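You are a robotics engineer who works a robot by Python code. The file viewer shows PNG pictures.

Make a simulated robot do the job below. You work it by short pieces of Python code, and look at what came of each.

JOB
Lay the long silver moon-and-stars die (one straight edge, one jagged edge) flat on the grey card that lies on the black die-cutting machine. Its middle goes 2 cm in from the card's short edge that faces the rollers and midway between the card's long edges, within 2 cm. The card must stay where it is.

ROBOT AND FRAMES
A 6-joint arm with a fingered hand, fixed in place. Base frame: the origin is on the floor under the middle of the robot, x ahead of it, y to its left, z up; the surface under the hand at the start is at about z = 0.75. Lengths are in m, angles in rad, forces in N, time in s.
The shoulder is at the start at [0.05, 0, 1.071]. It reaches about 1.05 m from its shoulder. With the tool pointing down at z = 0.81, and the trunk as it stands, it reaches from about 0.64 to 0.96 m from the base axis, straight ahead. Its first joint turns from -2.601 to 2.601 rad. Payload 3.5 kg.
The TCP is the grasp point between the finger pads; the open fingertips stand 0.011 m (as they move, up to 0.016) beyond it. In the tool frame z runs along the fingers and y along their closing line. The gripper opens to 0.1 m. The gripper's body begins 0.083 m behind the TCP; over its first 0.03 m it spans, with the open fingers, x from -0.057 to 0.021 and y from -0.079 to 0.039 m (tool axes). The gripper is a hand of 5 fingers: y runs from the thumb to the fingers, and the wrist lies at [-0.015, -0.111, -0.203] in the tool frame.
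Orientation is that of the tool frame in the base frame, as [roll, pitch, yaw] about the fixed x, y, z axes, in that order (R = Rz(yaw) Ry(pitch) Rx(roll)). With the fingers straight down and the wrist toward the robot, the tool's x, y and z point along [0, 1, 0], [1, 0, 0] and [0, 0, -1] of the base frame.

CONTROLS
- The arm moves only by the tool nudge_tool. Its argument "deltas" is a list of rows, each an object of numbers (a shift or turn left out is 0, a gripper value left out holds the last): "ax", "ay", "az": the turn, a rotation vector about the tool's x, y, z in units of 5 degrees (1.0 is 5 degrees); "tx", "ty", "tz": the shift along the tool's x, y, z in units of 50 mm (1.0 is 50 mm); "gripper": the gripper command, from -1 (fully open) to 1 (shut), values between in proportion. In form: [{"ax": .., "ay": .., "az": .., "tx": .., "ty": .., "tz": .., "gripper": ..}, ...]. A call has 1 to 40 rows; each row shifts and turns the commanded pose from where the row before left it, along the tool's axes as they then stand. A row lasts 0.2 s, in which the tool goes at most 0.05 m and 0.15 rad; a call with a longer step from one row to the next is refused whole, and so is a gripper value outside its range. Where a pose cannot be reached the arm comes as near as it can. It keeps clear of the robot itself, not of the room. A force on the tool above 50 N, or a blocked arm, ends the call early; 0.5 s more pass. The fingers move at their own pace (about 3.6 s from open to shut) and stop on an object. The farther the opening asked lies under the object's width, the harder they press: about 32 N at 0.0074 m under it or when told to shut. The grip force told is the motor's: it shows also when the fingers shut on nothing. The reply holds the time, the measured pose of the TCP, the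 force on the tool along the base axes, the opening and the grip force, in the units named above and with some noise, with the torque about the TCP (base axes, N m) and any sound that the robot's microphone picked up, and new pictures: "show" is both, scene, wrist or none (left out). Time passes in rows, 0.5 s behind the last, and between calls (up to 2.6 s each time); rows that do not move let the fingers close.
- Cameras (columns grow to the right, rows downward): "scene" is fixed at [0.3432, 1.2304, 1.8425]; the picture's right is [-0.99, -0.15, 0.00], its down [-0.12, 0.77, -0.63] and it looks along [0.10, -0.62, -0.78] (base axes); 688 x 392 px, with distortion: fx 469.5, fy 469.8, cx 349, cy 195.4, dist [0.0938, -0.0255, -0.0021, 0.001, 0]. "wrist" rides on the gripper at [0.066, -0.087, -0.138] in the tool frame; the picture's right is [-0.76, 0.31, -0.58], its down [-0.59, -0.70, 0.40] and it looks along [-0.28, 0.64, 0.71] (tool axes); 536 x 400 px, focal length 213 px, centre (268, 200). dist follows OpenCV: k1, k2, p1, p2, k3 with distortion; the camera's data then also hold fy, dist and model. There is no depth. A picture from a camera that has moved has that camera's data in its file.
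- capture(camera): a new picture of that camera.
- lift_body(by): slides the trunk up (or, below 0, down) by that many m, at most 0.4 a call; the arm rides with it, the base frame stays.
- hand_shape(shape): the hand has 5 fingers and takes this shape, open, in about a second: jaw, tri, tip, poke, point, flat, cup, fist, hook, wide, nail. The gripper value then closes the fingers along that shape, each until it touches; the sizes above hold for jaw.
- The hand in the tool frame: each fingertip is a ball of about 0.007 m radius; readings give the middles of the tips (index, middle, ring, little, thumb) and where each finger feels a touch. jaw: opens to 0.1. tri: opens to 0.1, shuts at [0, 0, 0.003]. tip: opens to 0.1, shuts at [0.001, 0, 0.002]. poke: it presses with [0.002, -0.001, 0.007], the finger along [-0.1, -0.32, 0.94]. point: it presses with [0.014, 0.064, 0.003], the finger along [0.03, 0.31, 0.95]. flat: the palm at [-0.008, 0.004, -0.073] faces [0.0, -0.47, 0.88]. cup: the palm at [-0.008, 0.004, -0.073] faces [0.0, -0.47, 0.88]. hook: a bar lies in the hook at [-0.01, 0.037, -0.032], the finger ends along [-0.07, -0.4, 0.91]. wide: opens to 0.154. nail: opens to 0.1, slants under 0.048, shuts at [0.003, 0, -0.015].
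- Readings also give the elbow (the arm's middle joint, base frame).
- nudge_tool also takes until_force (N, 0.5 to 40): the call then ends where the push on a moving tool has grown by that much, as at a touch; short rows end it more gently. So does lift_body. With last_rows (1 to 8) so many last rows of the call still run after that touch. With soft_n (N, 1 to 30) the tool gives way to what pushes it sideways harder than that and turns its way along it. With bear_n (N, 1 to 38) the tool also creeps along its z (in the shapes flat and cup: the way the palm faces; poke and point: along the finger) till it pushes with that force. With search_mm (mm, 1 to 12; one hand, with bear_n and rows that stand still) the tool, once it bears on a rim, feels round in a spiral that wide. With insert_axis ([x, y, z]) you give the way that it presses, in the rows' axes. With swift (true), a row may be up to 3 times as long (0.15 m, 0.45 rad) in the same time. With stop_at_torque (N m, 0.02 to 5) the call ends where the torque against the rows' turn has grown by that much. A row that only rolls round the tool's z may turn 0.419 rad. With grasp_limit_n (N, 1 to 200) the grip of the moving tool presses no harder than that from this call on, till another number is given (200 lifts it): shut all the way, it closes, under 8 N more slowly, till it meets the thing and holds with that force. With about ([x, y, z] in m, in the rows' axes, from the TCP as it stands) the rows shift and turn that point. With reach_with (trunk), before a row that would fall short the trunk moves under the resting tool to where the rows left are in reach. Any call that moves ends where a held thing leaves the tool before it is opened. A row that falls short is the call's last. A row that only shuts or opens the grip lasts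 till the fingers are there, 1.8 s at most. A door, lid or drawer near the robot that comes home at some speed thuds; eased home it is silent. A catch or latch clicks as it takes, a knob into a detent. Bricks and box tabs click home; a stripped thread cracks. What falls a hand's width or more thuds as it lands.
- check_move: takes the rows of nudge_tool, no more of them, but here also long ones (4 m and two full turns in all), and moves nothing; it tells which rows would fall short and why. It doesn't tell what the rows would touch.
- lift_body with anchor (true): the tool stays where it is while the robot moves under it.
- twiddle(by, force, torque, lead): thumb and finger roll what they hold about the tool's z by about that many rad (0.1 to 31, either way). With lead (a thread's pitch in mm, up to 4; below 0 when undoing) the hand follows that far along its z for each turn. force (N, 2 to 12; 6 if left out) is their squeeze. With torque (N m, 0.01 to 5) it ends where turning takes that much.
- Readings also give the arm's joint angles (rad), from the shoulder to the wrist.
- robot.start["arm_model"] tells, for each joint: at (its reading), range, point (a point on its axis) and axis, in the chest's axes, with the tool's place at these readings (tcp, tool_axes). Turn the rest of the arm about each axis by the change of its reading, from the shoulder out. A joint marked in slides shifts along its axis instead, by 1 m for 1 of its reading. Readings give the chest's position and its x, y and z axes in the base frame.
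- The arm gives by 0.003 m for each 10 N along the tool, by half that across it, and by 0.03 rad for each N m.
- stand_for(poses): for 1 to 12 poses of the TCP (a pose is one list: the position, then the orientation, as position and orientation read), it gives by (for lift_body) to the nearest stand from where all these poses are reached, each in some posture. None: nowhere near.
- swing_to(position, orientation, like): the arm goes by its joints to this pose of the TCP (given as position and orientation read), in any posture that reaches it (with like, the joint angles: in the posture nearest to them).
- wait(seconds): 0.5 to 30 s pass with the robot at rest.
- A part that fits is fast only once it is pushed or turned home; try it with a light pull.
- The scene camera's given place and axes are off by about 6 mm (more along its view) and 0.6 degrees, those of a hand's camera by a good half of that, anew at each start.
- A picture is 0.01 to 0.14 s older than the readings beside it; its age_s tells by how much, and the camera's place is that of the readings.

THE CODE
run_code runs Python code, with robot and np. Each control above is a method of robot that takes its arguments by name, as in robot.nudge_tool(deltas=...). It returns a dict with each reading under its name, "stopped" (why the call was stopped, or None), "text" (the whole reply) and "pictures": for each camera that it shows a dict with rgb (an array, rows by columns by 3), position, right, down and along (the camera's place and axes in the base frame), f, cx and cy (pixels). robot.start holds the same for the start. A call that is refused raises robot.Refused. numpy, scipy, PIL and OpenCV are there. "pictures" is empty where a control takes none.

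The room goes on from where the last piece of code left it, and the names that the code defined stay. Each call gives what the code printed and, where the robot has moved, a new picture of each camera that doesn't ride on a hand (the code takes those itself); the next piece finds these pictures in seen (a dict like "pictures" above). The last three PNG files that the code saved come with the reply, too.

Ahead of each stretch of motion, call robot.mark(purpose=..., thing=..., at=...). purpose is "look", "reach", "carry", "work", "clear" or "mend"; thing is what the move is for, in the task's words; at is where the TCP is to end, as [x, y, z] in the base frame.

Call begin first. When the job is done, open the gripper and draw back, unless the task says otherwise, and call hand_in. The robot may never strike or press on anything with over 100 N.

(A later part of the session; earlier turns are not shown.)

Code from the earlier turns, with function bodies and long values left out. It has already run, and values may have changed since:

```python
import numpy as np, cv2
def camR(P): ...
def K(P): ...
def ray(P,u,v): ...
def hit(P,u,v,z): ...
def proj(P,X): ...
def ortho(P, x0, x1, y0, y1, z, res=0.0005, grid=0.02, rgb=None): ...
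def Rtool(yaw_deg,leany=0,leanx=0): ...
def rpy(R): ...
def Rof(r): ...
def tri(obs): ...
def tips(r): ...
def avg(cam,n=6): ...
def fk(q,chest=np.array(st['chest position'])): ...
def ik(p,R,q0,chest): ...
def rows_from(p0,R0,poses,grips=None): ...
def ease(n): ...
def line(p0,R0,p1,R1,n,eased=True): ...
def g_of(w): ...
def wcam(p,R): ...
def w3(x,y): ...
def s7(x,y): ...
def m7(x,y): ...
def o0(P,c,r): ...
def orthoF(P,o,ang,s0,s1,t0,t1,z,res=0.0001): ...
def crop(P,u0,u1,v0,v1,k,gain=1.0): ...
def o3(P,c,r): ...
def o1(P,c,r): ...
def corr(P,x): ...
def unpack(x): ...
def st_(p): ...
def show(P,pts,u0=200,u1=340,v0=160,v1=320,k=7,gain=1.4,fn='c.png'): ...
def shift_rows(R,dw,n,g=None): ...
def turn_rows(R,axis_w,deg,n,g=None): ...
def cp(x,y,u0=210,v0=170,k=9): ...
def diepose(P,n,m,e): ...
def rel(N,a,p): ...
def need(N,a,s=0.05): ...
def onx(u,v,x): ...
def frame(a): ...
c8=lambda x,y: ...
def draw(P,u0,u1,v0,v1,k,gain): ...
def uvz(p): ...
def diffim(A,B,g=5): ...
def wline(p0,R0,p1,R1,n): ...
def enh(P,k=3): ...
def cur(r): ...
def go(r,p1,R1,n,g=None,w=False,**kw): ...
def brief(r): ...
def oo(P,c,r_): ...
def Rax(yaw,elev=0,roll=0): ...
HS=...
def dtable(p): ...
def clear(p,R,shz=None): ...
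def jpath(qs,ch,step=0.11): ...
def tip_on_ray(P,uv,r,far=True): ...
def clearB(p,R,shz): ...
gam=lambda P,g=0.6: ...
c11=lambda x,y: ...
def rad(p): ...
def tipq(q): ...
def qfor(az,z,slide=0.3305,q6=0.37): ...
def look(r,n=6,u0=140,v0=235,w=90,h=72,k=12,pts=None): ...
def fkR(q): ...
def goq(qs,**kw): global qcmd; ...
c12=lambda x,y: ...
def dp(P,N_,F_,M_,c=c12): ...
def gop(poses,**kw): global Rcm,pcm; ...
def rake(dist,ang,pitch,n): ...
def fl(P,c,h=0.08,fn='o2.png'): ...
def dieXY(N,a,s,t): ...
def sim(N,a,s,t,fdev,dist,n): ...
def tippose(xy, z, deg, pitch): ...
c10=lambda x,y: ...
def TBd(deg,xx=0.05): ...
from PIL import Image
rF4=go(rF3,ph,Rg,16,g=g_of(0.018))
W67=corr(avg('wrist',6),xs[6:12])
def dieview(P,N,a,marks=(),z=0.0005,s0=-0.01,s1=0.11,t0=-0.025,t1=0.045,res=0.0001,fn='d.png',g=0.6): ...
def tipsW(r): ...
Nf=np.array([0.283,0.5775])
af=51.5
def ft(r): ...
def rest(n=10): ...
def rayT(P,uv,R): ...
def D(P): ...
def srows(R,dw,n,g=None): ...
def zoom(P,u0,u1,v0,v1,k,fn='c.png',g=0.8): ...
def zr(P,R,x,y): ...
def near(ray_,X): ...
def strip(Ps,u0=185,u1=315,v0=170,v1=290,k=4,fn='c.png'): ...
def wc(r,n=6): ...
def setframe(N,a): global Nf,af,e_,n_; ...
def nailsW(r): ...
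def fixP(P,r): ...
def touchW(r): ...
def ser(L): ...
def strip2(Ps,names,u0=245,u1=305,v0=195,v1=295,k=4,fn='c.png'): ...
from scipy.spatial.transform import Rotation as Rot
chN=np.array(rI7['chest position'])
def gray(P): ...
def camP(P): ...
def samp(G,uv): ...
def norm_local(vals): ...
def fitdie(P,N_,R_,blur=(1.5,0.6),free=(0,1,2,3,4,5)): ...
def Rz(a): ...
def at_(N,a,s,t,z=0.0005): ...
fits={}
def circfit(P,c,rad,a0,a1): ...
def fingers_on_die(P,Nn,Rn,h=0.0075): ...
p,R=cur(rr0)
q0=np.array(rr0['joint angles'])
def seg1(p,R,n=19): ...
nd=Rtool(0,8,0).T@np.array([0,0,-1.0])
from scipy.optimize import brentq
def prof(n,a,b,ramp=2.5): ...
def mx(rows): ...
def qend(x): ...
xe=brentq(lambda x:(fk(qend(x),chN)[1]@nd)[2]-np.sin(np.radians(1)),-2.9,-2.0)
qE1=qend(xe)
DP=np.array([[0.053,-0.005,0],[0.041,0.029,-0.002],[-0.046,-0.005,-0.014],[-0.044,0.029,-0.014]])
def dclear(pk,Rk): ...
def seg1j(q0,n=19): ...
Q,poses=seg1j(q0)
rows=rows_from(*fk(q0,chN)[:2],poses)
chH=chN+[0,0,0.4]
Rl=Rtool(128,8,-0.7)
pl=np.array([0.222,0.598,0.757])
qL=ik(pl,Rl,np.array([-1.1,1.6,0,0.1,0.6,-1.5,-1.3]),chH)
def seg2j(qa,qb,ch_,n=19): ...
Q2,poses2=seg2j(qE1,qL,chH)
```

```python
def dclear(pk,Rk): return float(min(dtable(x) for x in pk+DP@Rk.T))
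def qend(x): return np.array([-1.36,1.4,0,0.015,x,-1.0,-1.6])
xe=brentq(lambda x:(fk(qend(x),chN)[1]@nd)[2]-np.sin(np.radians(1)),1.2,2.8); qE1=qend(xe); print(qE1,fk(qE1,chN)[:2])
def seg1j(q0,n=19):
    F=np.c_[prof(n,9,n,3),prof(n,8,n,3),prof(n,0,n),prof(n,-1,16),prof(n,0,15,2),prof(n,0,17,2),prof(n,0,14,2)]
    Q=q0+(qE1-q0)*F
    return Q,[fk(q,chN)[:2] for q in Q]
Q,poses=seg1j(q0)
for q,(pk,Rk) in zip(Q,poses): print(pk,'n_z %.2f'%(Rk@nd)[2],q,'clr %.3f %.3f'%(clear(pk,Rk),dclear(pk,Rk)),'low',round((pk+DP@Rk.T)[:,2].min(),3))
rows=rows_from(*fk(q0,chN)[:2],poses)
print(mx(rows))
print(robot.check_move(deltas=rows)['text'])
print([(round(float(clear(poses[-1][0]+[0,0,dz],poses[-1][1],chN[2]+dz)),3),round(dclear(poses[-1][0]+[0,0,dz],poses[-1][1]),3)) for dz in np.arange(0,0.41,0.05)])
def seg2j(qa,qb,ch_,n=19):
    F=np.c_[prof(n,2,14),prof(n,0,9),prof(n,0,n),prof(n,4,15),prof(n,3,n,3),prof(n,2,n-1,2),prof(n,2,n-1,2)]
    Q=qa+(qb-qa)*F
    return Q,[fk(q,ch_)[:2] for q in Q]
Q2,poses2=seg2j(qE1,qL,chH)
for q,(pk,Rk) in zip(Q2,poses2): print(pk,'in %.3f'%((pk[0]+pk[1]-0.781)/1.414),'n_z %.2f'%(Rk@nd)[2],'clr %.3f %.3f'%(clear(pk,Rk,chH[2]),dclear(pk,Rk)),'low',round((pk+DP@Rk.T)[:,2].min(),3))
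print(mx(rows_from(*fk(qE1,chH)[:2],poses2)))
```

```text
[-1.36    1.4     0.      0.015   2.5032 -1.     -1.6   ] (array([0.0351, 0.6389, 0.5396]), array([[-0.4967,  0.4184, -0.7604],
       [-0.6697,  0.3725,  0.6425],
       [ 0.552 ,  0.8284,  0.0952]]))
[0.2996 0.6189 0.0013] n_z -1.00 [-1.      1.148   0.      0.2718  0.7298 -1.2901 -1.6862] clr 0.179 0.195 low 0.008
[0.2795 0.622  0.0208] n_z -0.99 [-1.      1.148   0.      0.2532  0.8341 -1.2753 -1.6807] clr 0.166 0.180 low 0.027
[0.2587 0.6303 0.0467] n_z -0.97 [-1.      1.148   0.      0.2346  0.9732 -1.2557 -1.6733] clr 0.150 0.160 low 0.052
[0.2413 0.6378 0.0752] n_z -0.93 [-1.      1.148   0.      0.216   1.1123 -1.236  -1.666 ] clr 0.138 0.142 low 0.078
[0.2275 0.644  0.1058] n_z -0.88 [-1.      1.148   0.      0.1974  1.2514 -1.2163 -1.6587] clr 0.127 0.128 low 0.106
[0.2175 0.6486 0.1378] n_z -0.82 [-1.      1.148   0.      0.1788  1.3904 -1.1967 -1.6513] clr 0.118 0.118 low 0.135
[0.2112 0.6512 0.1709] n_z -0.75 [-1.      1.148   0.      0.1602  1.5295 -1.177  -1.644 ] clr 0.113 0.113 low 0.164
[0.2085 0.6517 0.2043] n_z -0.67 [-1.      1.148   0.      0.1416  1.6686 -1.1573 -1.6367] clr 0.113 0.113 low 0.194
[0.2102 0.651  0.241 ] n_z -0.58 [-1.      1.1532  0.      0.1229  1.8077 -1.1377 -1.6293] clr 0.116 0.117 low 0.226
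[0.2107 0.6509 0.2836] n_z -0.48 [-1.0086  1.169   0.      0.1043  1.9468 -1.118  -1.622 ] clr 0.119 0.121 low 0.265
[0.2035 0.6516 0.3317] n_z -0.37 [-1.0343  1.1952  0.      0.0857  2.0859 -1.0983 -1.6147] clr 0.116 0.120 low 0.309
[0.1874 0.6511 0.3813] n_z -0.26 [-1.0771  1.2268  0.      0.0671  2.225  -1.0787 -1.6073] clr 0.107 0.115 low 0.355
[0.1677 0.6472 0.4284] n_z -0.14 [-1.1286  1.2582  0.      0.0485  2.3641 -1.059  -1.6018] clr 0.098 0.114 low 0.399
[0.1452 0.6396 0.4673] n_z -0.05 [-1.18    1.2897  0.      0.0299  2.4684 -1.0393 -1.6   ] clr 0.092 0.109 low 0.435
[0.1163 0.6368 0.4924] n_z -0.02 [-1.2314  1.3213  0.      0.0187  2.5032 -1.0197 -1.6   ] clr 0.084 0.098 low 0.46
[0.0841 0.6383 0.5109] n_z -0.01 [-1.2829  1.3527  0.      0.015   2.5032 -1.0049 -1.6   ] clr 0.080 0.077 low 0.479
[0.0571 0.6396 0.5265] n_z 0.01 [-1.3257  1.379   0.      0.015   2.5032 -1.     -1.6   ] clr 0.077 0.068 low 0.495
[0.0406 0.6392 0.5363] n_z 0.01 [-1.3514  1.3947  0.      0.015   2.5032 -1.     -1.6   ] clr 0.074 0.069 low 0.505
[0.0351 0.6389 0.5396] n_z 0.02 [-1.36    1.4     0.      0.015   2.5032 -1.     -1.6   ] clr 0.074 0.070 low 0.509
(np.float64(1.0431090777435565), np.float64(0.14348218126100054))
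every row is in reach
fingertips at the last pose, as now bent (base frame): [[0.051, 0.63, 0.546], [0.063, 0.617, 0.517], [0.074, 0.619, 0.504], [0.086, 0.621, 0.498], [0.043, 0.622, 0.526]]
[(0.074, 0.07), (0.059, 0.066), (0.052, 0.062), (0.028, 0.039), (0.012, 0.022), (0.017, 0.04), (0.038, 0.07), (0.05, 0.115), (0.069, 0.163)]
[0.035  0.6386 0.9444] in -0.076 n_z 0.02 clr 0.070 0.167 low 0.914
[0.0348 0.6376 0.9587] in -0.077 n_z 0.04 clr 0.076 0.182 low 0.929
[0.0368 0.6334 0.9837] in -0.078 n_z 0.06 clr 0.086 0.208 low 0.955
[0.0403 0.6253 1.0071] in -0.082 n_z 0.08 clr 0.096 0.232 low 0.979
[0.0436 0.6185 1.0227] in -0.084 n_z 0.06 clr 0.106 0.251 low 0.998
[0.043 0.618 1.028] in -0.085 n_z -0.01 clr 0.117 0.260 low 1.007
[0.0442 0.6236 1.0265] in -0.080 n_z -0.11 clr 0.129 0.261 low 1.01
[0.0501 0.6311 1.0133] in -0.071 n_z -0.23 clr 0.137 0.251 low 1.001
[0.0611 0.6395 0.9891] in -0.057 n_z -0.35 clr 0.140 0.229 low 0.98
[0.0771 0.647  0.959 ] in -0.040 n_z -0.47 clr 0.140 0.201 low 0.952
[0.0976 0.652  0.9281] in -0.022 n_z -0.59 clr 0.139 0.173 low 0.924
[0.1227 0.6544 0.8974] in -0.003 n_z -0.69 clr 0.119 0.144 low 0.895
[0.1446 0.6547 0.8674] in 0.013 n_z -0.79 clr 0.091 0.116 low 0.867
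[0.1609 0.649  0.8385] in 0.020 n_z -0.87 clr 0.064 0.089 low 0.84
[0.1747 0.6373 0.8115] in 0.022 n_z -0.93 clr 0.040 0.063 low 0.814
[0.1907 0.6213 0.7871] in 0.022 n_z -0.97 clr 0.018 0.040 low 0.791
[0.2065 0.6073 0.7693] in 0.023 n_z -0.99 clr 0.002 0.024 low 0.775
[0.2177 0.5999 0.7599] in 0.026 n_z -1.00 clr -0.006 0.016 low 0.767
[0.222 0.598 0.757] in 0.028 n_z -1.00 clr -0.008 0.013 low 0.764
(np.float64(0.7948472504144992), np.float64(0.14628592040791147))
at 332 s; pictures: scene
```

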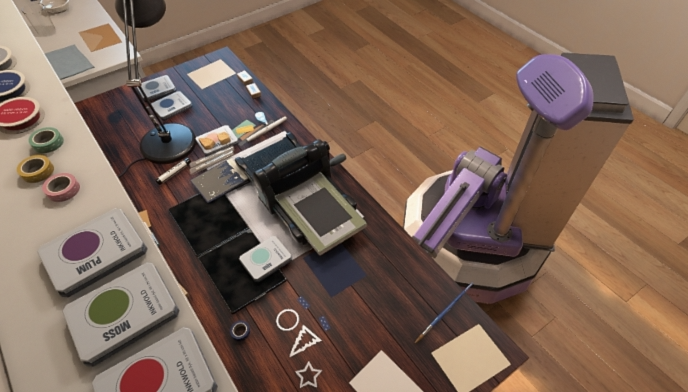

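```python
def qend(x): return np.array([-1.42,1.2,0,0.015,x,-1.1,-1.85])
xe=brentq(lambda x:(fk(qend(x),chN)[1]@nd)[2]-np.sin(np.radians(1)),1.2,2.8); qE1=qend(xe); print(qE1,fk(qE1,chN)[:2])
def seg1j(q0,n=19):
    F=np.c_[prof(n,6,n,3),prof(n,0,n,3),prof(n,0,n),prof(n,-1,16),prof(n,0,15,2),prof(n,0,17,2),prof(n,0,14,2)]
    Q=q0+(qE1-q0)*F
    return Q,[fk(q,chN)[:2] for q in Q]
Q,poses=seg1j(q0)
for q,(pk,Rk) in zip(Q,poses): print(pk,'n_z %.2f'%(Rk@nd)[2],'clr %.3f %.3f'%(clear(pk,Rk),dclear(pk,Rk)),'low',round((pk+DP@Rk.T)[:,2].min(),3))
rows=rows_from(*fk(q0,chN)[:2],poses)
print(mx(rows))
print(robot.check_move(deltas=rows)['text'])
print([(round(float(clear(poses[-1][0]+[0,0,dz],poses[-1][1],chN[2]+dz)),3),round(dclear(poses[-1][0]+[0,0,dz],poses[-1][1]),3)) for dz in np.arange(0,0.41,0.05)])
pk,Rk=poses[-1]; print('die pts',pk+DP@Rk.T,'camera',pk+Rk@[0.066,-0.087,-0.138],'little',pk+Rk@[-0.058,0,-0.04],pk+Rk@[-0.058,0,-0.12],'wrist',pk+Rk@[-0.015,-0.111,-0.203])
print(HS)
```

```text
[-1.42    1.2     0.      0.015   2.6652 -1.1    -1.85  ] (array([0.0151, 0.6265, 0.4443]), array([[-0.546 ,  0.446 , -0.7092],
       [-0.6297,  0.3399,  0.6986],
       [ 0.5526,  0.828 ,  0.0953]]))
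[0.2993 0.6194 0.002 ] n_z -1.00 clr 0.179 0.194 low 0.009
[0.2782 0.6239 0.0239] n_z -0.99 clr 0.165 0.178 low 0.03
[0.2566 0.6343 0.0538] n_z -0.96 clr 0.147 0.158 low 0.059
[0.2391 0.6436 0.0869] n_z -0.92 clr 0.134 0.138 low 0.092
[0.2258 0.6512 0.1224] n_z -0.85 clr 0.121 0.124 low 0.125
[0.2167 0.6567 0.1596] n_z -0.78 clr 0.112 0.115 low 0.16
[0.2072 0.6608 0.1978] n_z -0.69 clr 0.104 0.107 low 0.195
[0.1926 0.6641 0.2363] n_z -0.60 clr 0.093 0.098 low 0.23
[0.1727 0.6661 0.2744] n_z -0.50 clr 0.080 0.089 low 0.264
[0.1521 0.6654 0.3113] n_z -0.39 clr 0.068 0.085 low 0.297
[0.1356 0.6614 0.3465] n_z -0.28 clr 0.065 0.088 low 0.328
[0.1231 0.6545 0.3793] n_z -0.17 clr 0.068 0.091 low 0.357
[0.1142 0.645  0.4092] n_z -0.07 clr 0.076 0.094 low 0.383
[0.1022 0.6335 0.4313] n_z 0.00 clr 0.086 0.097 low 0.402
[0.0806 0.6275 0.44  ] n_z 0.02 clr 0.092 0.091 low 0.409
[0.0543 0.6266 0.4418] n_z 0.02 clr 0.096 0.086 low 0.411
[0.0327 0.627  0.443 ] n_z 0.02 clr 0.093 0.086 low 0.412
[0.0195 0.6267 0.444 ] n_z 0.02 clr 0.093 0.090 low 0.413
[0.0151 0.6265 0.4443] n_z 0.02 clr 0.094 0.091 low 0.413
(np.float64(0.859932084929067), np.float64(0.14911703523148762))
every row is in reach
fingertips at the last pose, as now bent (base frame): [[0.03, 0.617, 0.45], [0.041, 0.602, 0.421], [0.052, 0.603, 0.409], [0.064, 0.605, 0.403], [0.021, 0.609, 0.431]]
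[(0.094, 0.091), (0.094, 0.091), (0.094, 0.091), (0.084, 0.087), (0.079, 0.086), (0.05, 0.053), (0.039, 0.046), (0.045, 0.062), (0.067, 0.089)]
die pts [[-0.016   0.5914  0.4694]
 [ 0.0071  0.6091  0.4908]
 [ 0.0479  0.644   0.4134]
 [ 0.062   0.6543  0.4427]] camera [0.0381 0.459  0.3956] little [0.0752 0.6351 0.4084] [0.1319 0.5792 0.4008] wrist [0.1178 0.4564 0.3248]
[([0, 0.02, 0.003], 0.01), ([0, -0.02, 0.003], 0.011), ([0, -0.03, -0.02], 0.014), ([0.008, 0.035, -0.035], 0.012), ([-0.02, 0.02, -0.03], 0.016), ([-0.045, 0.015, -0.04], 0.014), ([-0.015, 0, -0.07], 0.045), ([-0.015, -0.03, -0.105], 0.047), ([-0.015, -0.065, -0.145], 0.042), ([0.066, -0.087, -0.145], 0.025), (array([-0.015, -0.111, -0.203]), 0.06)]
at 332 s; pictures: scene
```

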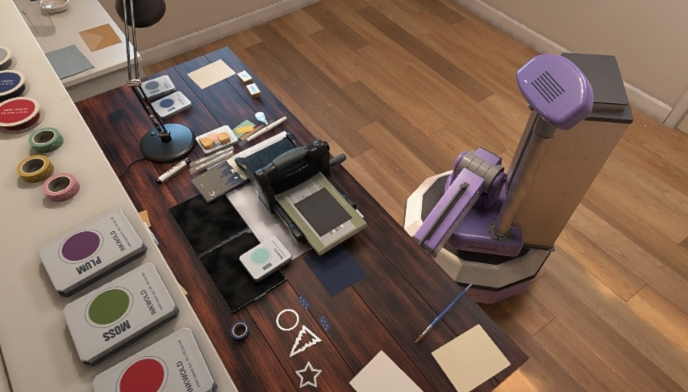

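```python
from scipy.optimize import minimize
HC=np.array([h[0] for h in HS],float); HR=np.array([h[1] for h in HS])
AC=np.r_[HC,DP]; AR=np.r_[HR,np.zeros(4)]
def planclr(pk,Rk):
    X=pk+AC@Rk.T
    return np.r_[(0.781-X[:,0]-X[:,1])/1.414-AR, np.linalg.norm(X[:,:2]-[0.128,0.614],axis=1)-AR]
def mkq(x): return np.array([x[0],x[1],0,0.015,x[2],x[3],x[4]])
def cost(x):
    pk,Rk=fk(mkq(x),chN)[:2]; return Rot.from_matrix(Rk@R.T).magnitude()+0.5*np.linalg.norm(pk[:2]-[0.2,0.62])
cons=[{'type':'eq','fun':lambda x:(fk(mkq(x),chN)[1]@nd)[2]-0.02},{'type':'ineq','fun':lambda x:planclr(*fk(mkq(x),chN)[:2])-0.045},{'type':'ineq','fun':lambda x:fk(mkq(x),chN)[0][2]-0.42}]
for x0 in ([-1.45,1.4,2.2,-1.3,-1.7],[-1.5,1.6,1.5,-0.9,-2.4]):
    o=minimize(cost,x0,constraints=cons,bounds=[(-1.62,-1.2),(1.15,1.85),(0,2.7),(-1.45,-0.35),(-2.8,-0.5)],method='SLSQP'); pk,Rk=fk(mkq(o.x),chN)[:2]; print(o.x,np.degrees(Rot.from_matrix(Rk@R.T).magnitude()),pk,Rk[2],Rk[:,2])
```

```text
[-1.2602  1.2174  2.2369 -1.4104 -2.6059] 90.81785825680983 [0.0343 0.5903 0.42  ] [-0.4139  0.9095 -0.038 ] [-0.5056  0.862  -0.038 ]
[-1.4232  1.85    1.6647 -0.6973 -2.4647] 90.76160909820409 [0.0098 0.6732 0.6729] [-0.8142  0.5729 -0.0942] [-0.0422  0.9947 -0.0942]
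at 332 s; pictures: none, as the robot has not moved
```

```python
qE1=np.array([-1.2602,1.2174,0,0.015,2.2369,-1.4104,-2.6059])
def seg1j(q0,n=17):
    F=np.c_[prof(n,5,n,3),prof(n,0,n,3),prof(n,0,n),prof(n,-1,16),prof(n,0,13,2),prof(n,0,13,2),prof(n,0,13,2)]
    Q=q0+(qE1-q0)*F
    return Q,[fk(q,chN)[:2] for q in Q]
Q,poses=seg1j(q0)
for q,(pk,Rk) in zip(Q,poses): print(pk,'n_z %.2f'%(Rk@nd)[2],'clr %.3f %.3f'%(clear(pk,Rk),dclear(pk,Rk)),'low',round((pk+DP@Rk.T)[:,2].min(),3))
rows=rows_from(*fk(q0,chN)[:2],poses)
print(mx(rows))
print(robot.check_move(deltas=rows)['text'])
print([(round(float(clear(poses[-1][0]+[0,0,dz],poses[-1][1],chN[2]+dz)),3),round(dclear(poses[-1][0]+[0,0,dz],poses[-1][1]),3)) for dz in np.arange(0,0.41,0.05)])
def seg2(pa,Ra,pb,Rb,n=18):
    rv=Rot.from_matrix(Rb@Ra.T).as_rotvec(); fr=prof(n,4,n,2); ft_=prof(n,0,n,3)
    c1=np.array([0.17,0.70,0.90]); c2=np.array([0.25,0.66,0.83])
    return [((1-b)**3*pa+3*b*(1-b)**2*c1+3*b*b*(1-b)*c2+b**3*pb,Rot.from_rotvec(rv*a).as_matrix()@Ra) for a,b in zip(fr,ft_)]
pa,Ra=fk(qE1,chH)[:2]; poses2=seg2(pa,Ra,pl,Rl); q=qE1
for pk,Rk in poses2:
    q=ik(pk,Rk,q,chH); print(pk,'in %.3f'%((pk[0]+pk[1]-0.781)/1.414),'n_z %.2f'%(Rk@nd)[2],q,'clr %.3f %.3f'%(clear(pk,Rk,chH[2]),dclear(pk,Rk)))
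print(mx(rows_from(pa,Ra,poses2)))
```

```text
[0.2993 0.6184 0.002 ] n_z -1.00 clr 0.180 0.194 low 0.008
[0.2782 0.6202 0.0235] n_z -0.99 clr 0.168 0.176 low 0.028
[0.2558 0.6275 0.0528] n_z -0.96 clr 0.153 0.157 low 0.053
[0.2367 0.6342 0.0854] n_z -0.90 clr 0.140 0.141 low 0.082
[0.2209 0.6398 0.1205] n_z -0.83 clr 0.126 0.130 low 0.113
[0.2056 0.6445 0.1575] n_z -0.74 clr 0.113 0.121 low 0.146
[0.1876 0.6484 0.1961] n_z -0.63 clr 0.099 0.112 low 0.18
[0.1671 0.6509 0.2357] n_z -0.51 clr 0.086 0.102 low 0.216
[0.1474 0.6508 0.2756] n_z -0.39 clr 0.078 0.094 low 0.253
[0.1317 0.6475 0.3154] n_z -0.25 clr 0.079 0.093 low 0.291
[0.1202 0.6411 0.3542] n_z -0.12 clr 0.085 0.100 low 0.329
[0.108  0.631  0.3848] n_z -0.02 clr 0.091 0.110 low 0.359
[0.0883 0.6177 0.4012] n_z 0.01 clr 0.103 0.117 low 0.375
[0.0645 0.6028 0.4107] n_z 0.01 clr 0.121 0.126 low 0.384
[0.0467 0.5935 0.4169] n_z 0.02 clr 0.135 0.134 low 0.391
[0.0372 0.5903 0.4196] n_z 0.02 clr 0.141 0.138 low 0.393
[0.0343 0.5903 0.42  ] n_z 0.02 clr 0.142 0.138 low 0.394
(np.float64(0.8922385886167166), np.float64(0.1484052533634575))
every row is in reach
fingertips at the last pose, as now bent (base frame): [[0.036, 0.573, 0.425], [0.066, 0.565, 0.41], [0.083, 0.566, 0.411], [0.094, 0.564, 0.416], [0.046, 0.577, 0.405]]
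[(0.142, 0.138), (0.142, 0.138), (0.125, 0.134), (0.113, 0.114), (0.095, 0.102), (0.074, 0.08), (0.066, 0.071), (0.051, 0.079), (0.045, 0.11)]
[0.0388 0.5939 0.8226] in -0.105 n_z 0.02 [-1.2534  1.2256  0.      0.0186  2.2329 -1.4103 -2.5953] clr 0.039 0.109
[0.0521 0.604  0.8298] in -0.088 n_z 0.02 [-1.2339  1.2481 -0.      0.0294  2.2218 -1.4113 -2.5659] clr 0.023 0.106
[0.0733 0.6188 0.8397] in -0.063 n_z 0.02 [-1.2039  1.2786  0.      0.0467  2.2061 -1.4159 -2.5239] clr -0.003 0.106
[0.0973 0.6332 0.8482] in -0.036 n_z 0.02 [-1.1712  1.3053 -0.      0.0658  2.1911 -1.4256 -2.4833] clr -0.028 0.107
[0.1195 0.6442 0.8534] in -0.012 n_z -0.01 [-1.1383  1.3328  0.      0.0789  2.1537 -1.4158 -2.4264] clr -0.037 0.095
[0.14   0.652  0.8555] in 0.008 n_z -0.11 [-1.103   1.3737 -0.      0.0833  2.0623 -1.3686 -2.3224] clr -0.017 0.088
[0.1585 0.6569 0.8548] in 0.024 n_z -0.24 [-1.0706  1.4212  0.      0.0848  1.9352 -1.3153 -2.1901] clr 0.009 0.084
[0.1751 0.659  0.8515] in 0.038 n_z -0.37 [-1.0445  1.4651 -0.      0.0874  1.8008 -1.2793 -2.0573] clr 0.034 0.081
[0.1895 0.6585 0.8459] in 0.047 n_z -0.48 [-1.0246  1.5049 -0.      0.0908  1.6621 -1.2597 -1.9264] clr 0.056 0.077
[0.2018 0.6558 0.8382] in 0.054 n_z -0.60 [-1.0112  1.5402 -0.      0.0945  1.5223 -1.2551 -1.8   ] clr 0.059 0.072
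[0.2118 0.651  0.8288] in 0.058 n_z -0.70 [-1.0041  1.5707 -0.      0.0985  1.3839 -1.2635 -1.6799] clr 0.051 0.066
[0.2195 0.6444 0.8179] in 0.059 n_z -0.78 [-1.0034  1.5961  0.      0.1024  1.2488 -1.2826 -1.5673] clr 0.042 0.058
[0.2246 0.6362 0.8057] in 0.056 n_z -0.86 [-1.009   1.6164 -0.      0.106   1.1181 -1.3103 -1.4622] clr 0.032 0.049
[0.2272 0.6266 0.7926] in 0.051 n_z -0.92 [-1.0208  1.6312  0.      0.1093  0.9924 -1.3446 -1.3643] clr 0.020 0.039
[0.2272 0.6158 0.7787] in 0.044 n_z -0.96 [-1.0386  1.6406 -0.      0.1122  0.8723 -1.384  -1.2725] clr 0.009 0.030
[0.2251 0.6061 0.7667] in 0.036 n_z -0.99 [-1.063   1.6483 -0.      0.117   0.7574 -1.4298 -1.1825] clr -0.001 0.025
[0.2229 0.6001 0.7594] in 0.030 n_z -1.00 [-1.0844  1.6532 -0.      0.1227  0.6755 -1.4693 -1.1165] clr -0.006 0.016
[0.222 0.598 0.757] in 0.028 n_z -1.00 [-1.0918  1.6541  0.      0.1247  0.6491 -1.4832 -1.0953] clr -0.008 0.013
(np.float64(0.5850448518357618), np.float64(0.13221334840185134))
at 332 s; pictures: scene
```

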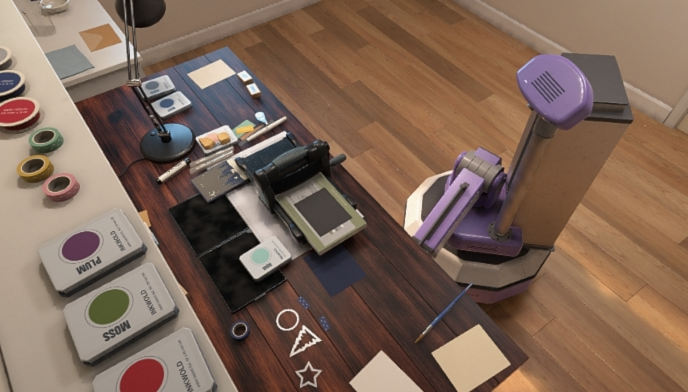

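```python
cons[2]={'type':'ineq','fun':lambda x:fk(mkq(x),chN)[0][2]-0.545}
o=minimize(cost,[-1.3,1.45,2.2,-1.4,-2.4],constraints=cons,bounds=[(-1.62,-1.2),(1.15,1.55),(0,2.7),(-1.42,-0.35),(-2.8,-0.5)],method='SLSQP'); qE1=mkq(o.x); print(qE1)
def seg1j(q0,n=20):
    F=np.c_[prof(n,6,n,3),prof(n,5,n,4),prof(n,0,n),prof(n,-1,17),prof(n,0,13,2),prof(n,0,13,2),prof(n,0,13,2)]
    Q=q0+(qE1-q0)*F
    return Q,[fk(q,chN)[:2] for q in Q]
Q,poses=seg1j(q0)
for q,(pk,Rk) in zip(Q,poses): print(pk,'n_z %.2f'%(Rk@nd)[2],'clr %.3f %.3f'%(clear(pk,Rk),dclear(pk,Rk)),'low',round((pk+DP@Rk.T)[:,2].min(),3))
rows=rows_from(*fk(q0,chN)[:2],poses)
print(mx(rows))
print(robot.check_move(deltas=rows)['text'])
print([(round(float(clear(poses[-1][0]+[0,0,dz],poses[-1][1],chN[2]+dz)),3),round(dclear(poses[-1][0]+[0,0,dz],poses[-1][1]),3)) for dz in np.arange(0,0.41,0.05)])
def seg2(pa,Ra,pb,Rb,n=18):
    rv=Rot.from_matrix(Rb@Ra.T).as_rotvec(); fr=prof(n,4,n,2); ft_=prof(n,0,n,3)
    c1=np.array([0.19,0.71,0.97]); c2=np.array([0.24,0.65,0.85])
    return [((1-b)**3*pa+3*b*(1-b)**2*c1+3*b*b*(1-b)*c2+b**3*pb,Rot.from_rotvec(rv*a).as_matrix()@Ra) for a,b in zip(fr,ft_)]
pa,Ra=fk(qE1,chH)[:2]; poses2=seg2(pa,Ra,pl,Rl); q=qE1
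for pk,Rk in poses2:
    q=ik(pk,Rk,q,chH); print(pk,'in %.3f'%((pk[0]+pk[1]-0.781)/1.414),'n_z %.2f'%(Rk@nd)[2],q,'clr %.3f %.3f'%(clear(pk,Rk,chH[2]),dclear(pk,Rk)))
print(mx(rows_from(pa,Ra,poses2)))
```

```text
[-1.3624  1.4804  0.      0.015   2.1868 -1.2234 -2.4266]
[0.3001 0.6191 0.0008] n_z -1.00 clr 0.180 0.194 low 0.007
[0.281  0.6222 0.0192] n_z -0.99 clr 0.168 0.178 low 0.024
[0.2609 0.6304 0.0437] n_z -0.96 clr 0.153 0.160 low 0.045
[0.2438 0.6379 0.0707] n_z -0.92 clr 0.141 0.146 low 0.069
[0.2302 0.6445 0.0998] n_z -0.86 clr 0.128 0.136 low 0.095
[0.2207 0.6508 0.133 ] n_z -0.79 clr 0.118 0.126 low 0.125
[0.2124 0.6584 0.1722] n_z -0.70 clr 0.108 0.116 low 0.161
[0.201  0.6668 0.217 ] n_z -0.60 clr 0.095 0.103 low 0.203
[0.1857 0.6748 0.267 ] n_z -0.49 clr 0.081 0.089 low 0.25
[0.1692 0.6797 0.3191] n_z -0.37 clr 0.067 0.078 low 0.3
[0.1548 0.6799 0.3702] n_z -0.24 clr 0.059 0.075 low 0.35
[0.1386 0.6746 0.4137] n_z -0.15 clr 0.056 0.081 low 0.393
[0.115  0.6647 0.4437] n_z -0.10 clr 0.060 0.081 low 0.422
[0.0876 0.6521 0.4667] n_z -0.07 clr 0.071 0.082 low 0.444
[0.0609 0.6376 0.4887] n_z -0.05 clr 0.090 0.090 low 0.464
[0.037  0.6279 0.5086] n_z -0.03 clr 0.105 0.101 low 0.483
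[0.0154 0.6235 0.5248] n_z -0.01 clr 0.112 0.110 low 0.499
[-0.0019  0.6219  0.536 ] n_z 0.01 clr 0.120 0.118 low 0.509
[-0.0122  0.6206  0.5428] n_z 0.02 clr 0.126 0.124 low 0.516
[-0.0156  0.6201  0.545 ] n_z 0.02 clr 0.128 0.127 low 0.518
(np.float64(1.0978115661116945), np.float64(0.13703801476158975))
every row is in reach
fingertips at the last pose, as now bent (base frame): [[-0.012, 0.603, 0.55], [0.018, 0.597, 0.535], [0.035, 0.599, 0.537], [0.046, 0.597, 0.542], [-0.002, 0.608, 0.53]]
[(0.128, 0.127), (0.116, 0.125), (0.093, 0.103), (0.079, 0.085), (0.061, 0.085), (0.045, 0.104), (0.045, 0.139), (0.06, 0.181), (0.091, 0.226)]
[-0.0088  0.6231  0.9458] in -0.118 n_z 0.02 [-1.3503  1.4827  0.      0.0192  2.1825 -1.232  -2.4171] clr 0.087 0.225
[0.0109 0.6312 0.9475] in -0.098 n_z 0.02 [-1.3161  1.4882  0.      0.0316  2.1715 -1.2569 -2.3919] clr 0.076 0.220
[0.0415 0.6427 0.9483] in -0.068 n_z 0.02 [-1.2656  1.4927  0.      0.051   2.1578 -1.2961 -2.3586] clr 0.062 0.204
[0.0746 0.6533 0.9462] in -0.038 n_z 0.02 [-1.2138  1.4918  0.      0.0719  2.1466 -1.3397 -2.3301] clr 0.051 0.187
[0.104  0.6606 0.941 ] in -0.012 n_z -0.01 [-1.167   1.4954  0.      0.0866  2.1114 -1.3594 -2.283 ] clr 0.051 0.173
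[0.1298 0.6648 0.933 ] in 0.010 n_z -0.11 [-1.1217  1.5155 -0.      0.0929  2.0198 -1.3414 -2.1864] clr 0.062 0.161
[0.1521 0.6663 0.9225] in 0.026 n_z -0.24 [-1.082   1.5434  0.      0.0959  1.8944 -1.3149 -2.0647] clr 0.078 0.150
[0.1711 0.6654 0.9098] in 0.039 n_z -0.36 [-1.0505  1.5687 -0.      0.0987  1.7652 -1.2997 -1.9476] clr 0.092 0.138
[0.187  0.6623 0.8953] in 0.048 n_z -0.48 [-1.027   1.5911  0.      0.1013  1.6342 -1.2945 -1.8356] clr 0.104 0.126
[0.2    0.6573 0.8791] in 0.054 n_z -0.59 [-1.0112  1.6103 -0.      0.1035  1.503  -1.2979 -1.7292] clr 0.100 0.113
[0.2101 0.6506 0.8617] in 0.056 n_z -0.69 [-1.0028  1.6262  0.      0.1054  1.3726 -1.3084 -1.6282] clr 0.084 0.099
[0.2175 0.6427 0.8433] in 0.056 n_z -0.78 [-1.0017  1.6385 -0.      0.107   1.244  -1.3249 -1.5324] clr 0.067 0.084
[0.2224 0.6337 0.8243] in 0.053 n_z -0.86 [-1.0076  1.647   0.      0.1085  1.1178 -1.3462 -1.4411] clr 0.050 0.068
[0.2249 0.6239 0.805 ] in 0.048 n_z -0.92 [-1.0199  1.6514  0.      0.1101  0.9947 -1.3718 -1.3535] clr 0.033 0.052
[0.2253 0.6137 0.7855] in 0.041 n_z -0.96 [-1.0383  1.6517  0.      0.1121  0.8752 -1.4013 -1.2688] clr 0.015 0.038
[0.224  0.605  0.7695] in 0.034 n_z -0.99 [-1.063   1.6528 -0.      0.1167  0.7594 -1.4377 -1.182 ] clr 0.002 0.027
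[0.2226 0.5997 0.7601] in 0.029 n_z -1.00 [-1.0844  1.6543  0.      0.1226  0.6761 -1.4712 -1.1165] clr -0.006 0.017
[0.222 0.598 0.757] in 0.028 n_z -1.00 [-1.0918  1.6541  0.      0.1247  0.6491 -1.4832 -1.0953] clr -0.008 0.013
(np.float64(0.6969953274421609), np.float64(0.13287210587539766))
at 332 s; pictures: scene
```

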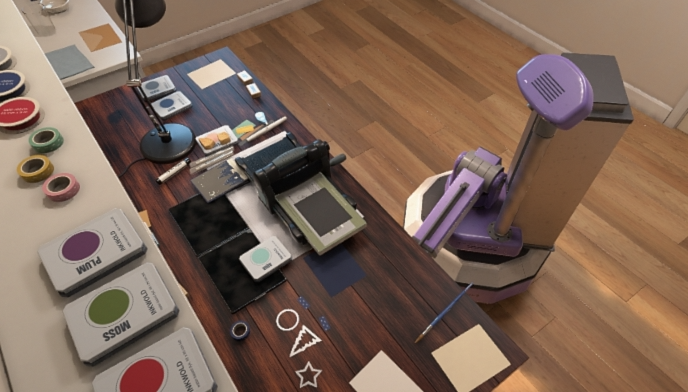

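```python
rJ5=robot.nudge_tool(deltas=[{'tx':0}]*4,grasp_limit_n=2.5)
LJ=rest(4); ser([rJ5]+LJ)
W91=wc(LJ[-1]); dieview(W91,Nf,af,nailsW(LJ[-1]))
Nn,Rn,sd=fitdie(W91,*fits['W90']); print(np.degrees(np.arcsin(Rn[2,:2])),np.degrees(np.arctan2(Rn[1,0],Rn[0,0])),sd,fingers_on_die(W91,Nn,Rn))
```

```text
F tool [ 0.8113 -2.1292 -7.5311] T tool [0.0287 0.0005 0.0266] sd T [0.0255 0.026  0.0043]
tips tool mm [[  4.3  11.  -14.9]
 [  3.4 -11.4 -16. ]]
tips world [[0.3008 0.6256 0.0074]
 [0.3192 0.6128 0.0082]] w 0.00785 ff 1.15
touch 0 4 rel [-2.7   -2.075  7.275] sd [0.6442 0.1479 0.0433]
touch 4 4 rel [-4.65   1.1    7.425] sd [0.1658 0.2739 0.6869]
332.4 [  4.3  11.  -14.9] [  3.4 -11.4 -16. ]  0:[-3.1 -1.6  6.6] 4:[-4.4  1.6  6.8] ff 1.8 w 0.0079 Fz 6.96 
332.9 [  4.3  11.  -14.9] [  3.4 -11.4 -16. ]  0:[-3.7 -2.   7.3] 4:[-4.5  1.3  6.6] ff 1.8 w 0.0079 Fz 7.27 
333.4 [  4.3  11.  -14.9] [  3.4 -11.4 -16. ]  0:[-2.  -2.1  7.3] 4:[-4.7  1.4  7.2] ff 0.8 w 0.0078 Fz 7.52 
333.9 [  4.3  11.  -14.9] [  3.4 -11.4 -16. ]  0:[-2.3 -1.9  7.3] 4:[-4.5  0.7  7.4] ff 1.0 w 0.0079 Fz 7.67 
334.4 [  4.3  11.  -14.9] [  3.4 -11.4 -16. ]  0:[-2.8 -2.3  7.2] 4:[-4.9  1.   8.5] ff 1.0 w 0.0078 Fz 7.77 
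mark s 53.7 t 12.6 z -0.5
mark s 52.5 t -1.9 z -0.1
[ 0.0932 -0.0284] 57.511267063878904 0.1648466976179853 [(array([281.2, 222.4]), array([52.2818, 14.7021])), (array([274.7, 243.4]), array([51.1203, -4.7958]))]
at 334 s; pictures: scene, d.png
```

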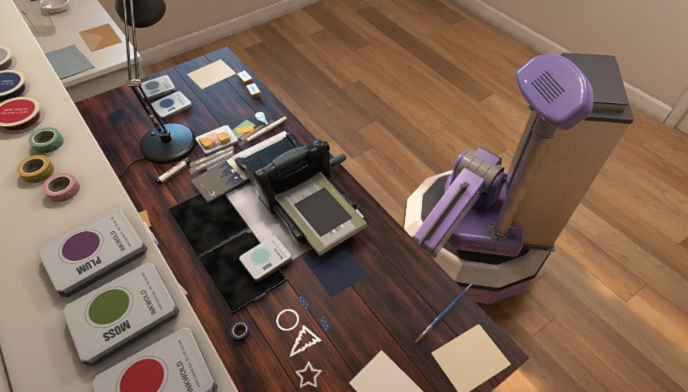

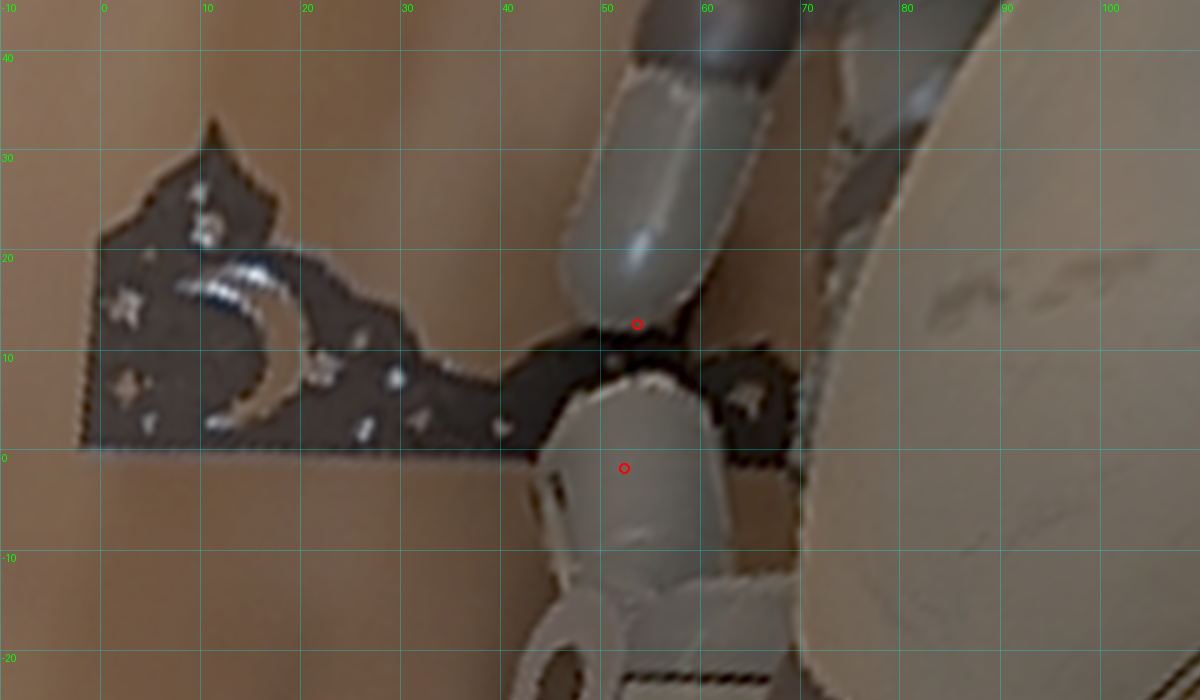

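```python
rJ6=robot.nudge_tool(deltas=[{'gripper':g_of(0.004)}]+[{'tx':0}]*2,grasp_limit_n=2.2)
LJ=rest(4); ser([rJ6]+LJ)
W92=wc(LJ[-1]); dieview(W92,Nf,af,nailsW(LJ[-1]))
Nn,Rn,sd=fitdie(W92,*fits['W90']); fits['W92']=(Nn,Rn); print(np.degrees(np.arcsin(Rn[2,:2])),np.degrees(np.arctan2(Rn[1,0],Rn[0,0])),sd,fingers_on_die(W92,Nn,Rn))
```

```text
F tool [ 0.5553 -2.4495 -7.3512] T tool [ 0.0165 -0.0157 -0.0004] sd T [0.0286 0.0109 0.0164]
tips tool mm [[  4.3  11.  -14.9]
 [  3.4 -11.4 -16. ]]
tips world [[0.3008 0.6256 0.0074]
 [0.3192 0.6128 0.0082]] w 0.0078 ff 2.225
touch 0 4 rel [-2.4   -1.9    6.825] sd [0.2739 0.6403 0.4023]
touch 4 4 rel [-4.3    1.725  8.025] sd [0.3674 0.3631 0.4146]
335.2 [  4.3  11.  -14.9] [  3.4 -11.4 -16. ]  0:[-2.8 -2.   7.2] 4:[-4.   1.8  7.4] ff 2.6 w 0.0079 Fz 7.18 
335.8 [  4.3  11.  -14.9] [  3.4 -11.4 -16. ]  0:[-2.6 -1.6  6.5] 4:[-4.   1.6  8.2] ff 2.7 w 0.0078 Fz 7.75 
336.3 [  4.3  11.  -14.9] [  3.4 -11.4 -16. ]  0:[-2.3 -3.   6.4] 4:[-4.9  2.3  7.5] ff 1.4 w 0.0078 Fz 7.31 
336.8 [  4.3  11.  -14.9] [  3.4 -11.4 -16. ]  0:[-2.  -1.4  7. ] 4:[-4.   1.7  7.8] ff 2.7 w 0.0078 Fz 7.15 
337.3 [  4.3  11.  -14.9] [  3.4 -11.4 -16. ]  0:[-2.7 -1.6  7.4] 4:[-4.3  1.3  8.6] ff 2.1 w 0.0078 Fz 7.16 
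mark s 53.7 t 12.6 z -0.5
mark s 52.5 t -1.9 z -0.1
[ 0.1054 -0.0228] 57.59897261889226 0.15087706522392252 [(array([281.1, 222.4]), array([52.0523, 14.5254])), (array([274.8, 243.3]), array([51.0037, -4.7704]))]
at 337 s; pictures: scene, d.png
```

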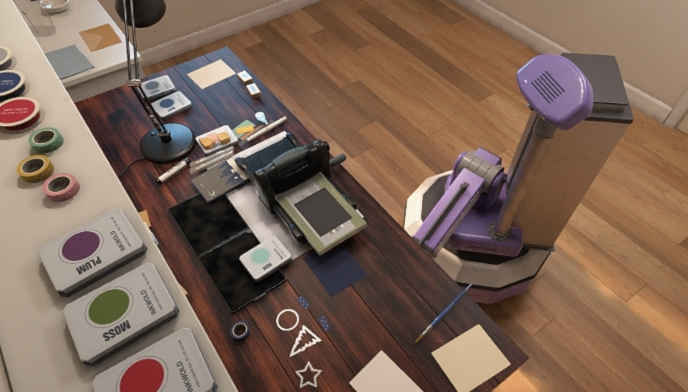

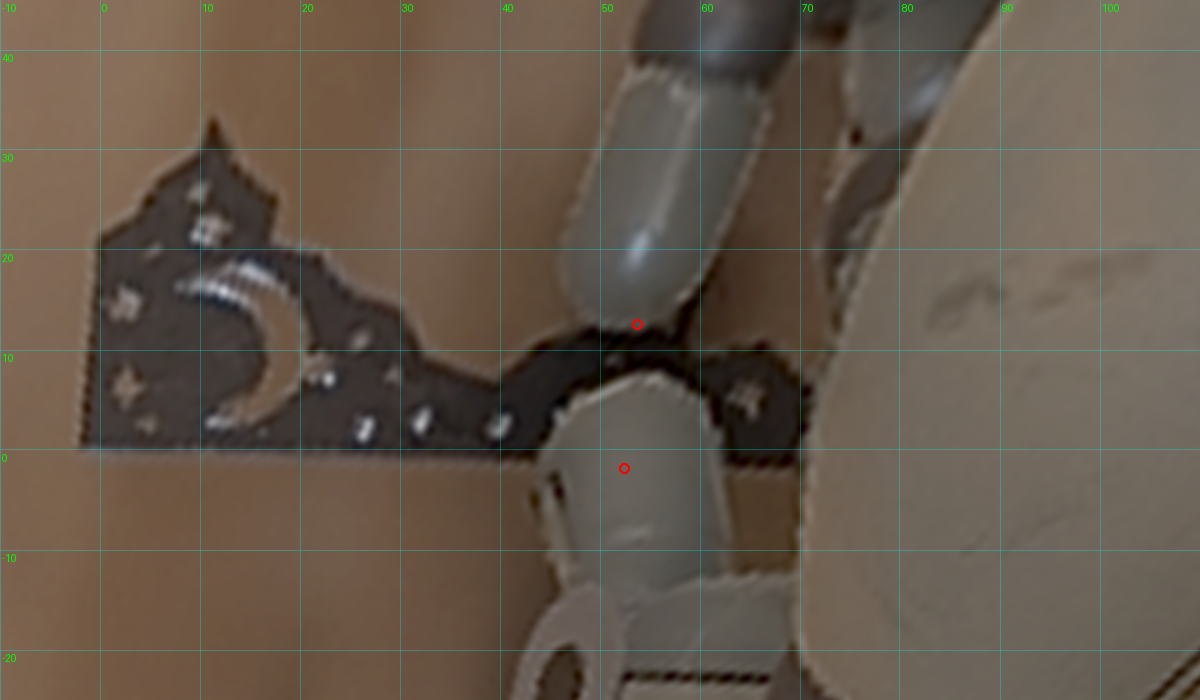

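```python
rr0=LJ[-1]; p,R=cur(rr0); q0=np.array(rr0['joint angles']); pq,Rq=fk(q0,chN)[:2]
q0b=ik(pq+[0,0,0.007],Rq,q0,chN)
def seg1j(q0,n=22):
    F=np.c_[prof(n,6,n,3),prof(n,8,n,4),prof(n,0,n),prof(n,-1,17),prof(n,0,13,2),prof(n,0,13,2),prof(n,0,13,2)]
    Q=q0+(qE1-q0)*F
    return Q,[fk(q,chN)[:2] for q in Q]
Q,poses=seg1j(q0b)
poses=[(pq+[0,0,dz],Rq) for dz in (0.001,0.002,0.0035,0.007)]+poses
rows=rows_from(pq,Rq,poses); print(mx(rows),min(clear(a,b) for a,b in poses),[round(float((b@nd)[2]),2) for a,b in poses])
c=robot.check_move(deltas=rows); assert 'every row is in reach' in c['text']
robot.mark(purpose='carry',thing='moon-and-stars die',at=[0.222,0.598,0.745])
rK1=robot.nudge_tool(deltas=rows); print(rK1['text']); ser([rK1])
W93=wc(rK1,4); strip([W92,W93],u0=180,u1=320,v0=170,v1=290,k=5)
```

```text
(np.float64(0.9099394428755484), np.float64(0.13405381727793161)) 0.0699228609253502 [-1.0, -1.0, -1.0, -1.0, -1.0, -0.99, -0.96, -0.92, -0.86, -0.79, -0.7, -0.61, -0.51, -0.41, -0.3, -0.2, -0.16, -0.13, -0.11, -0.08, -0.06, -0.03, -0.01, 0.01, 0.02, 0.02]
t: 339.4
position: [0.2411, 0.6388, 0.0808]
orientation: [2.721, 0.01, -2.249]
ft_force: [0.0, -0.6, 0.0]
wrist_torque: [0.03, -0.01, -0.01]
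gripper_width: 0.0047
finger_force: 0.2
shape: nail
fingertips: [[0.0042, 0.0099, -0.0156], [-0.0076, -0.0126, -0.0358], [-0.0241, -0.017, -0.043], [-0.0329, -0.016, -0.0511], [0.0027, -0.0097, -0.0145]]
joint angles: [-0.998, 1.152, 0.0, 0.213, 1.14, -1.281, -1.909]
elbow: [0.3434, 0.4545, 0.2607]
joints allow a turn about the tool's z of: [1.396, -1.396]
trunk travel left (down, up): [0.001, 0.711]
chest position: [-0.001, 0.001, 0.5032]
chest axes: [[1.0, 0.0, -0.0001], [0.0, 1.0, -0.002], [0.0001, 0.002, 1.0]]
stopped in row 9: the held thing left the tool; the commanded pose is now the measured one
339.4 [  4.2   9.9 -15.6] [  2.7  -9.7 -14.5]  ff 0.2 w 0.0047 Fz 0.0 stopped in row 9: the held thing left the tool; the commanded pose is now the measured one
at 339 s; pictures: scene, c.png
```

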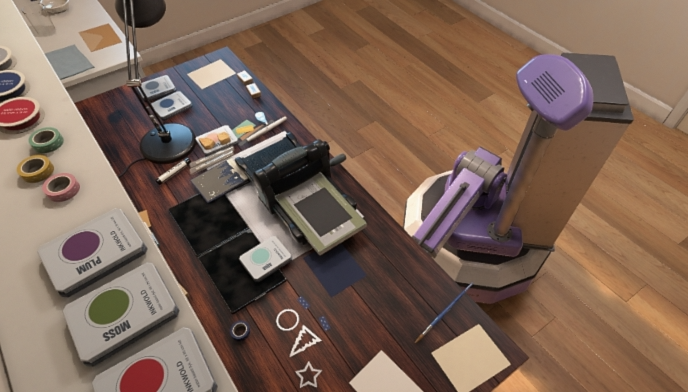

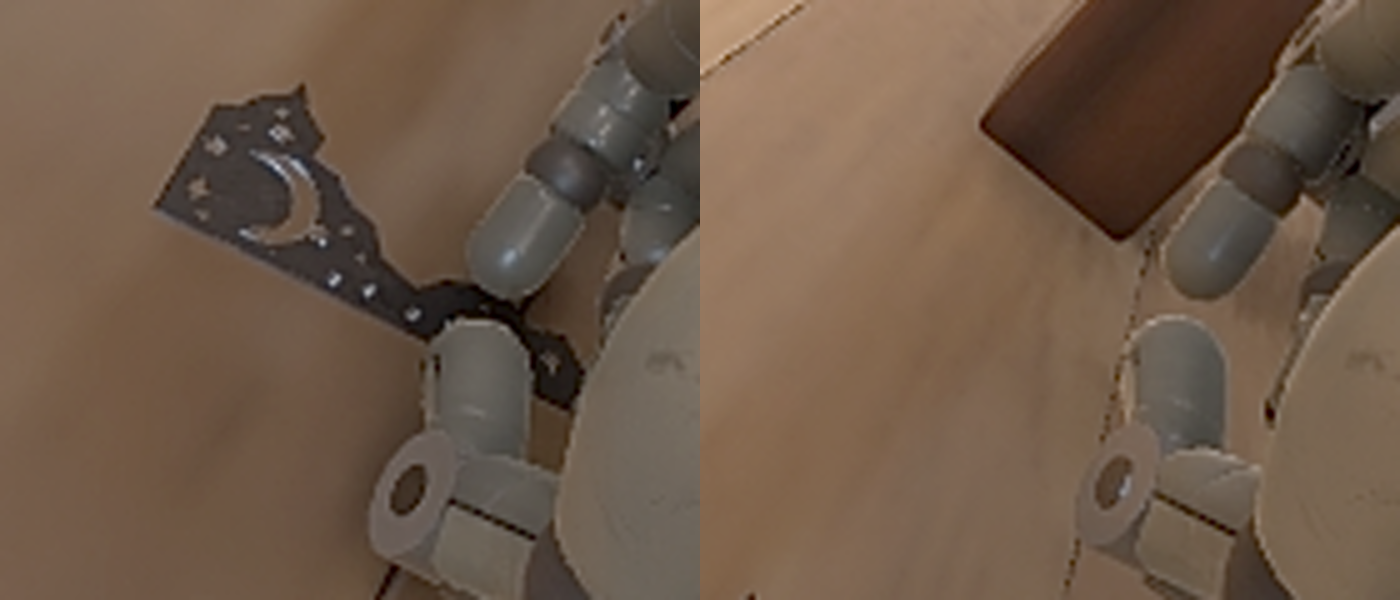

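```python
W93=wc(rK1,8)
Image.fromarray(np.uint8(gam(W93))).resize((1072,800),Image.LANCZOS).save('w.png')
fl(W93,[0.30,0.62])
```

```text
at 339 s; pictures: w.png, o2.png
```

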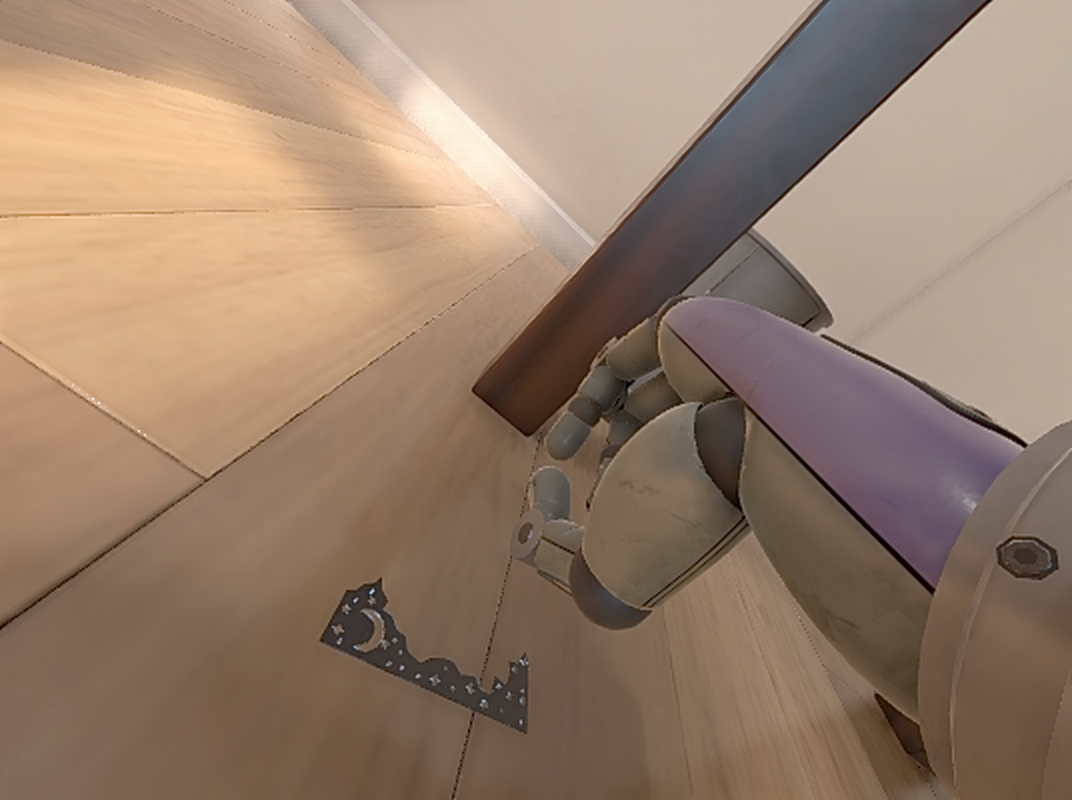

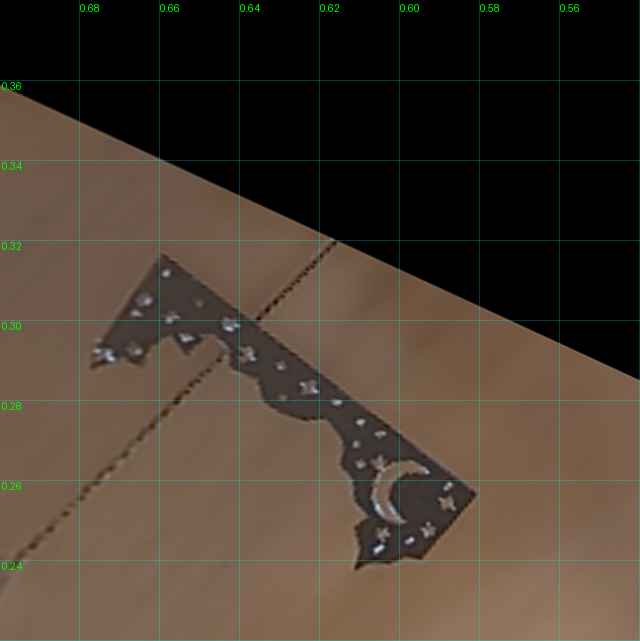

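```python
for P_,uvs in ((W93,[(473,391),(529,436)]),(fixP(W67,rF4),[(567,209),(620,266)])):
    print([hit(P_,(a+.5)/2-.5,(b+.5)/2-.5,0.0) for a,b in uvs])
ortho(W93,0.04,0.20,0.68,0.84,0.0,res=0.0002,grid=0.01,rgb=np.uint8(gam(W93))).save('o.png')
Nn,Rn,sd=fitdie(W93,np.array([0.2565,0.581,0.0005]),Rz(52.7),free=(0,1,5)); print(Nn,np.degrees(np.arctan2(Rn[1,0],Rn[0,0])),sd)
setframe(Nn,np.degrees(np.arctan2(Rn[1,0],Rn[0,0]))); dieview(W93,Nf,af,[])
```

```text
Traceback (most recent call last):
  File "code154", line 3, in <module>
    print([hit(P_,(a+.5)/2-.5,(b+.5)/2-.5,0.0) for a,b in uvs])
           ~~~^^^^^^^^^^^^^^^^^^^^^^^^^^^^^^^^
  File "code2", line 11, in hit
    d=ray(P,u,v); o=np.array(P['position']); return o+d*(z-o[2])/d[2]
  File "code2", line 8, in ray
    n=cv2.undistortPoints(np.array([[[u,v]]],float),K(P),D(P))[0,0]
      ~~~~~~~~~~~~~~~~~~~^^^^^^^^^^^^^^^^^^^^^^^^^^^^^^^^^^^^^
cv2.error: OpenCV(4.12.0) :-1: error: (-5:Bad argument) in function 'undistortPoints'
> Overload resolution failed:
>  - distCoeffs is not a numpy array, neither a scalar
>  - Expected Ptr<cv::UMat> for argument 'distCoeffs'
at 339 s; pictures: none, as the robot has not moved
```

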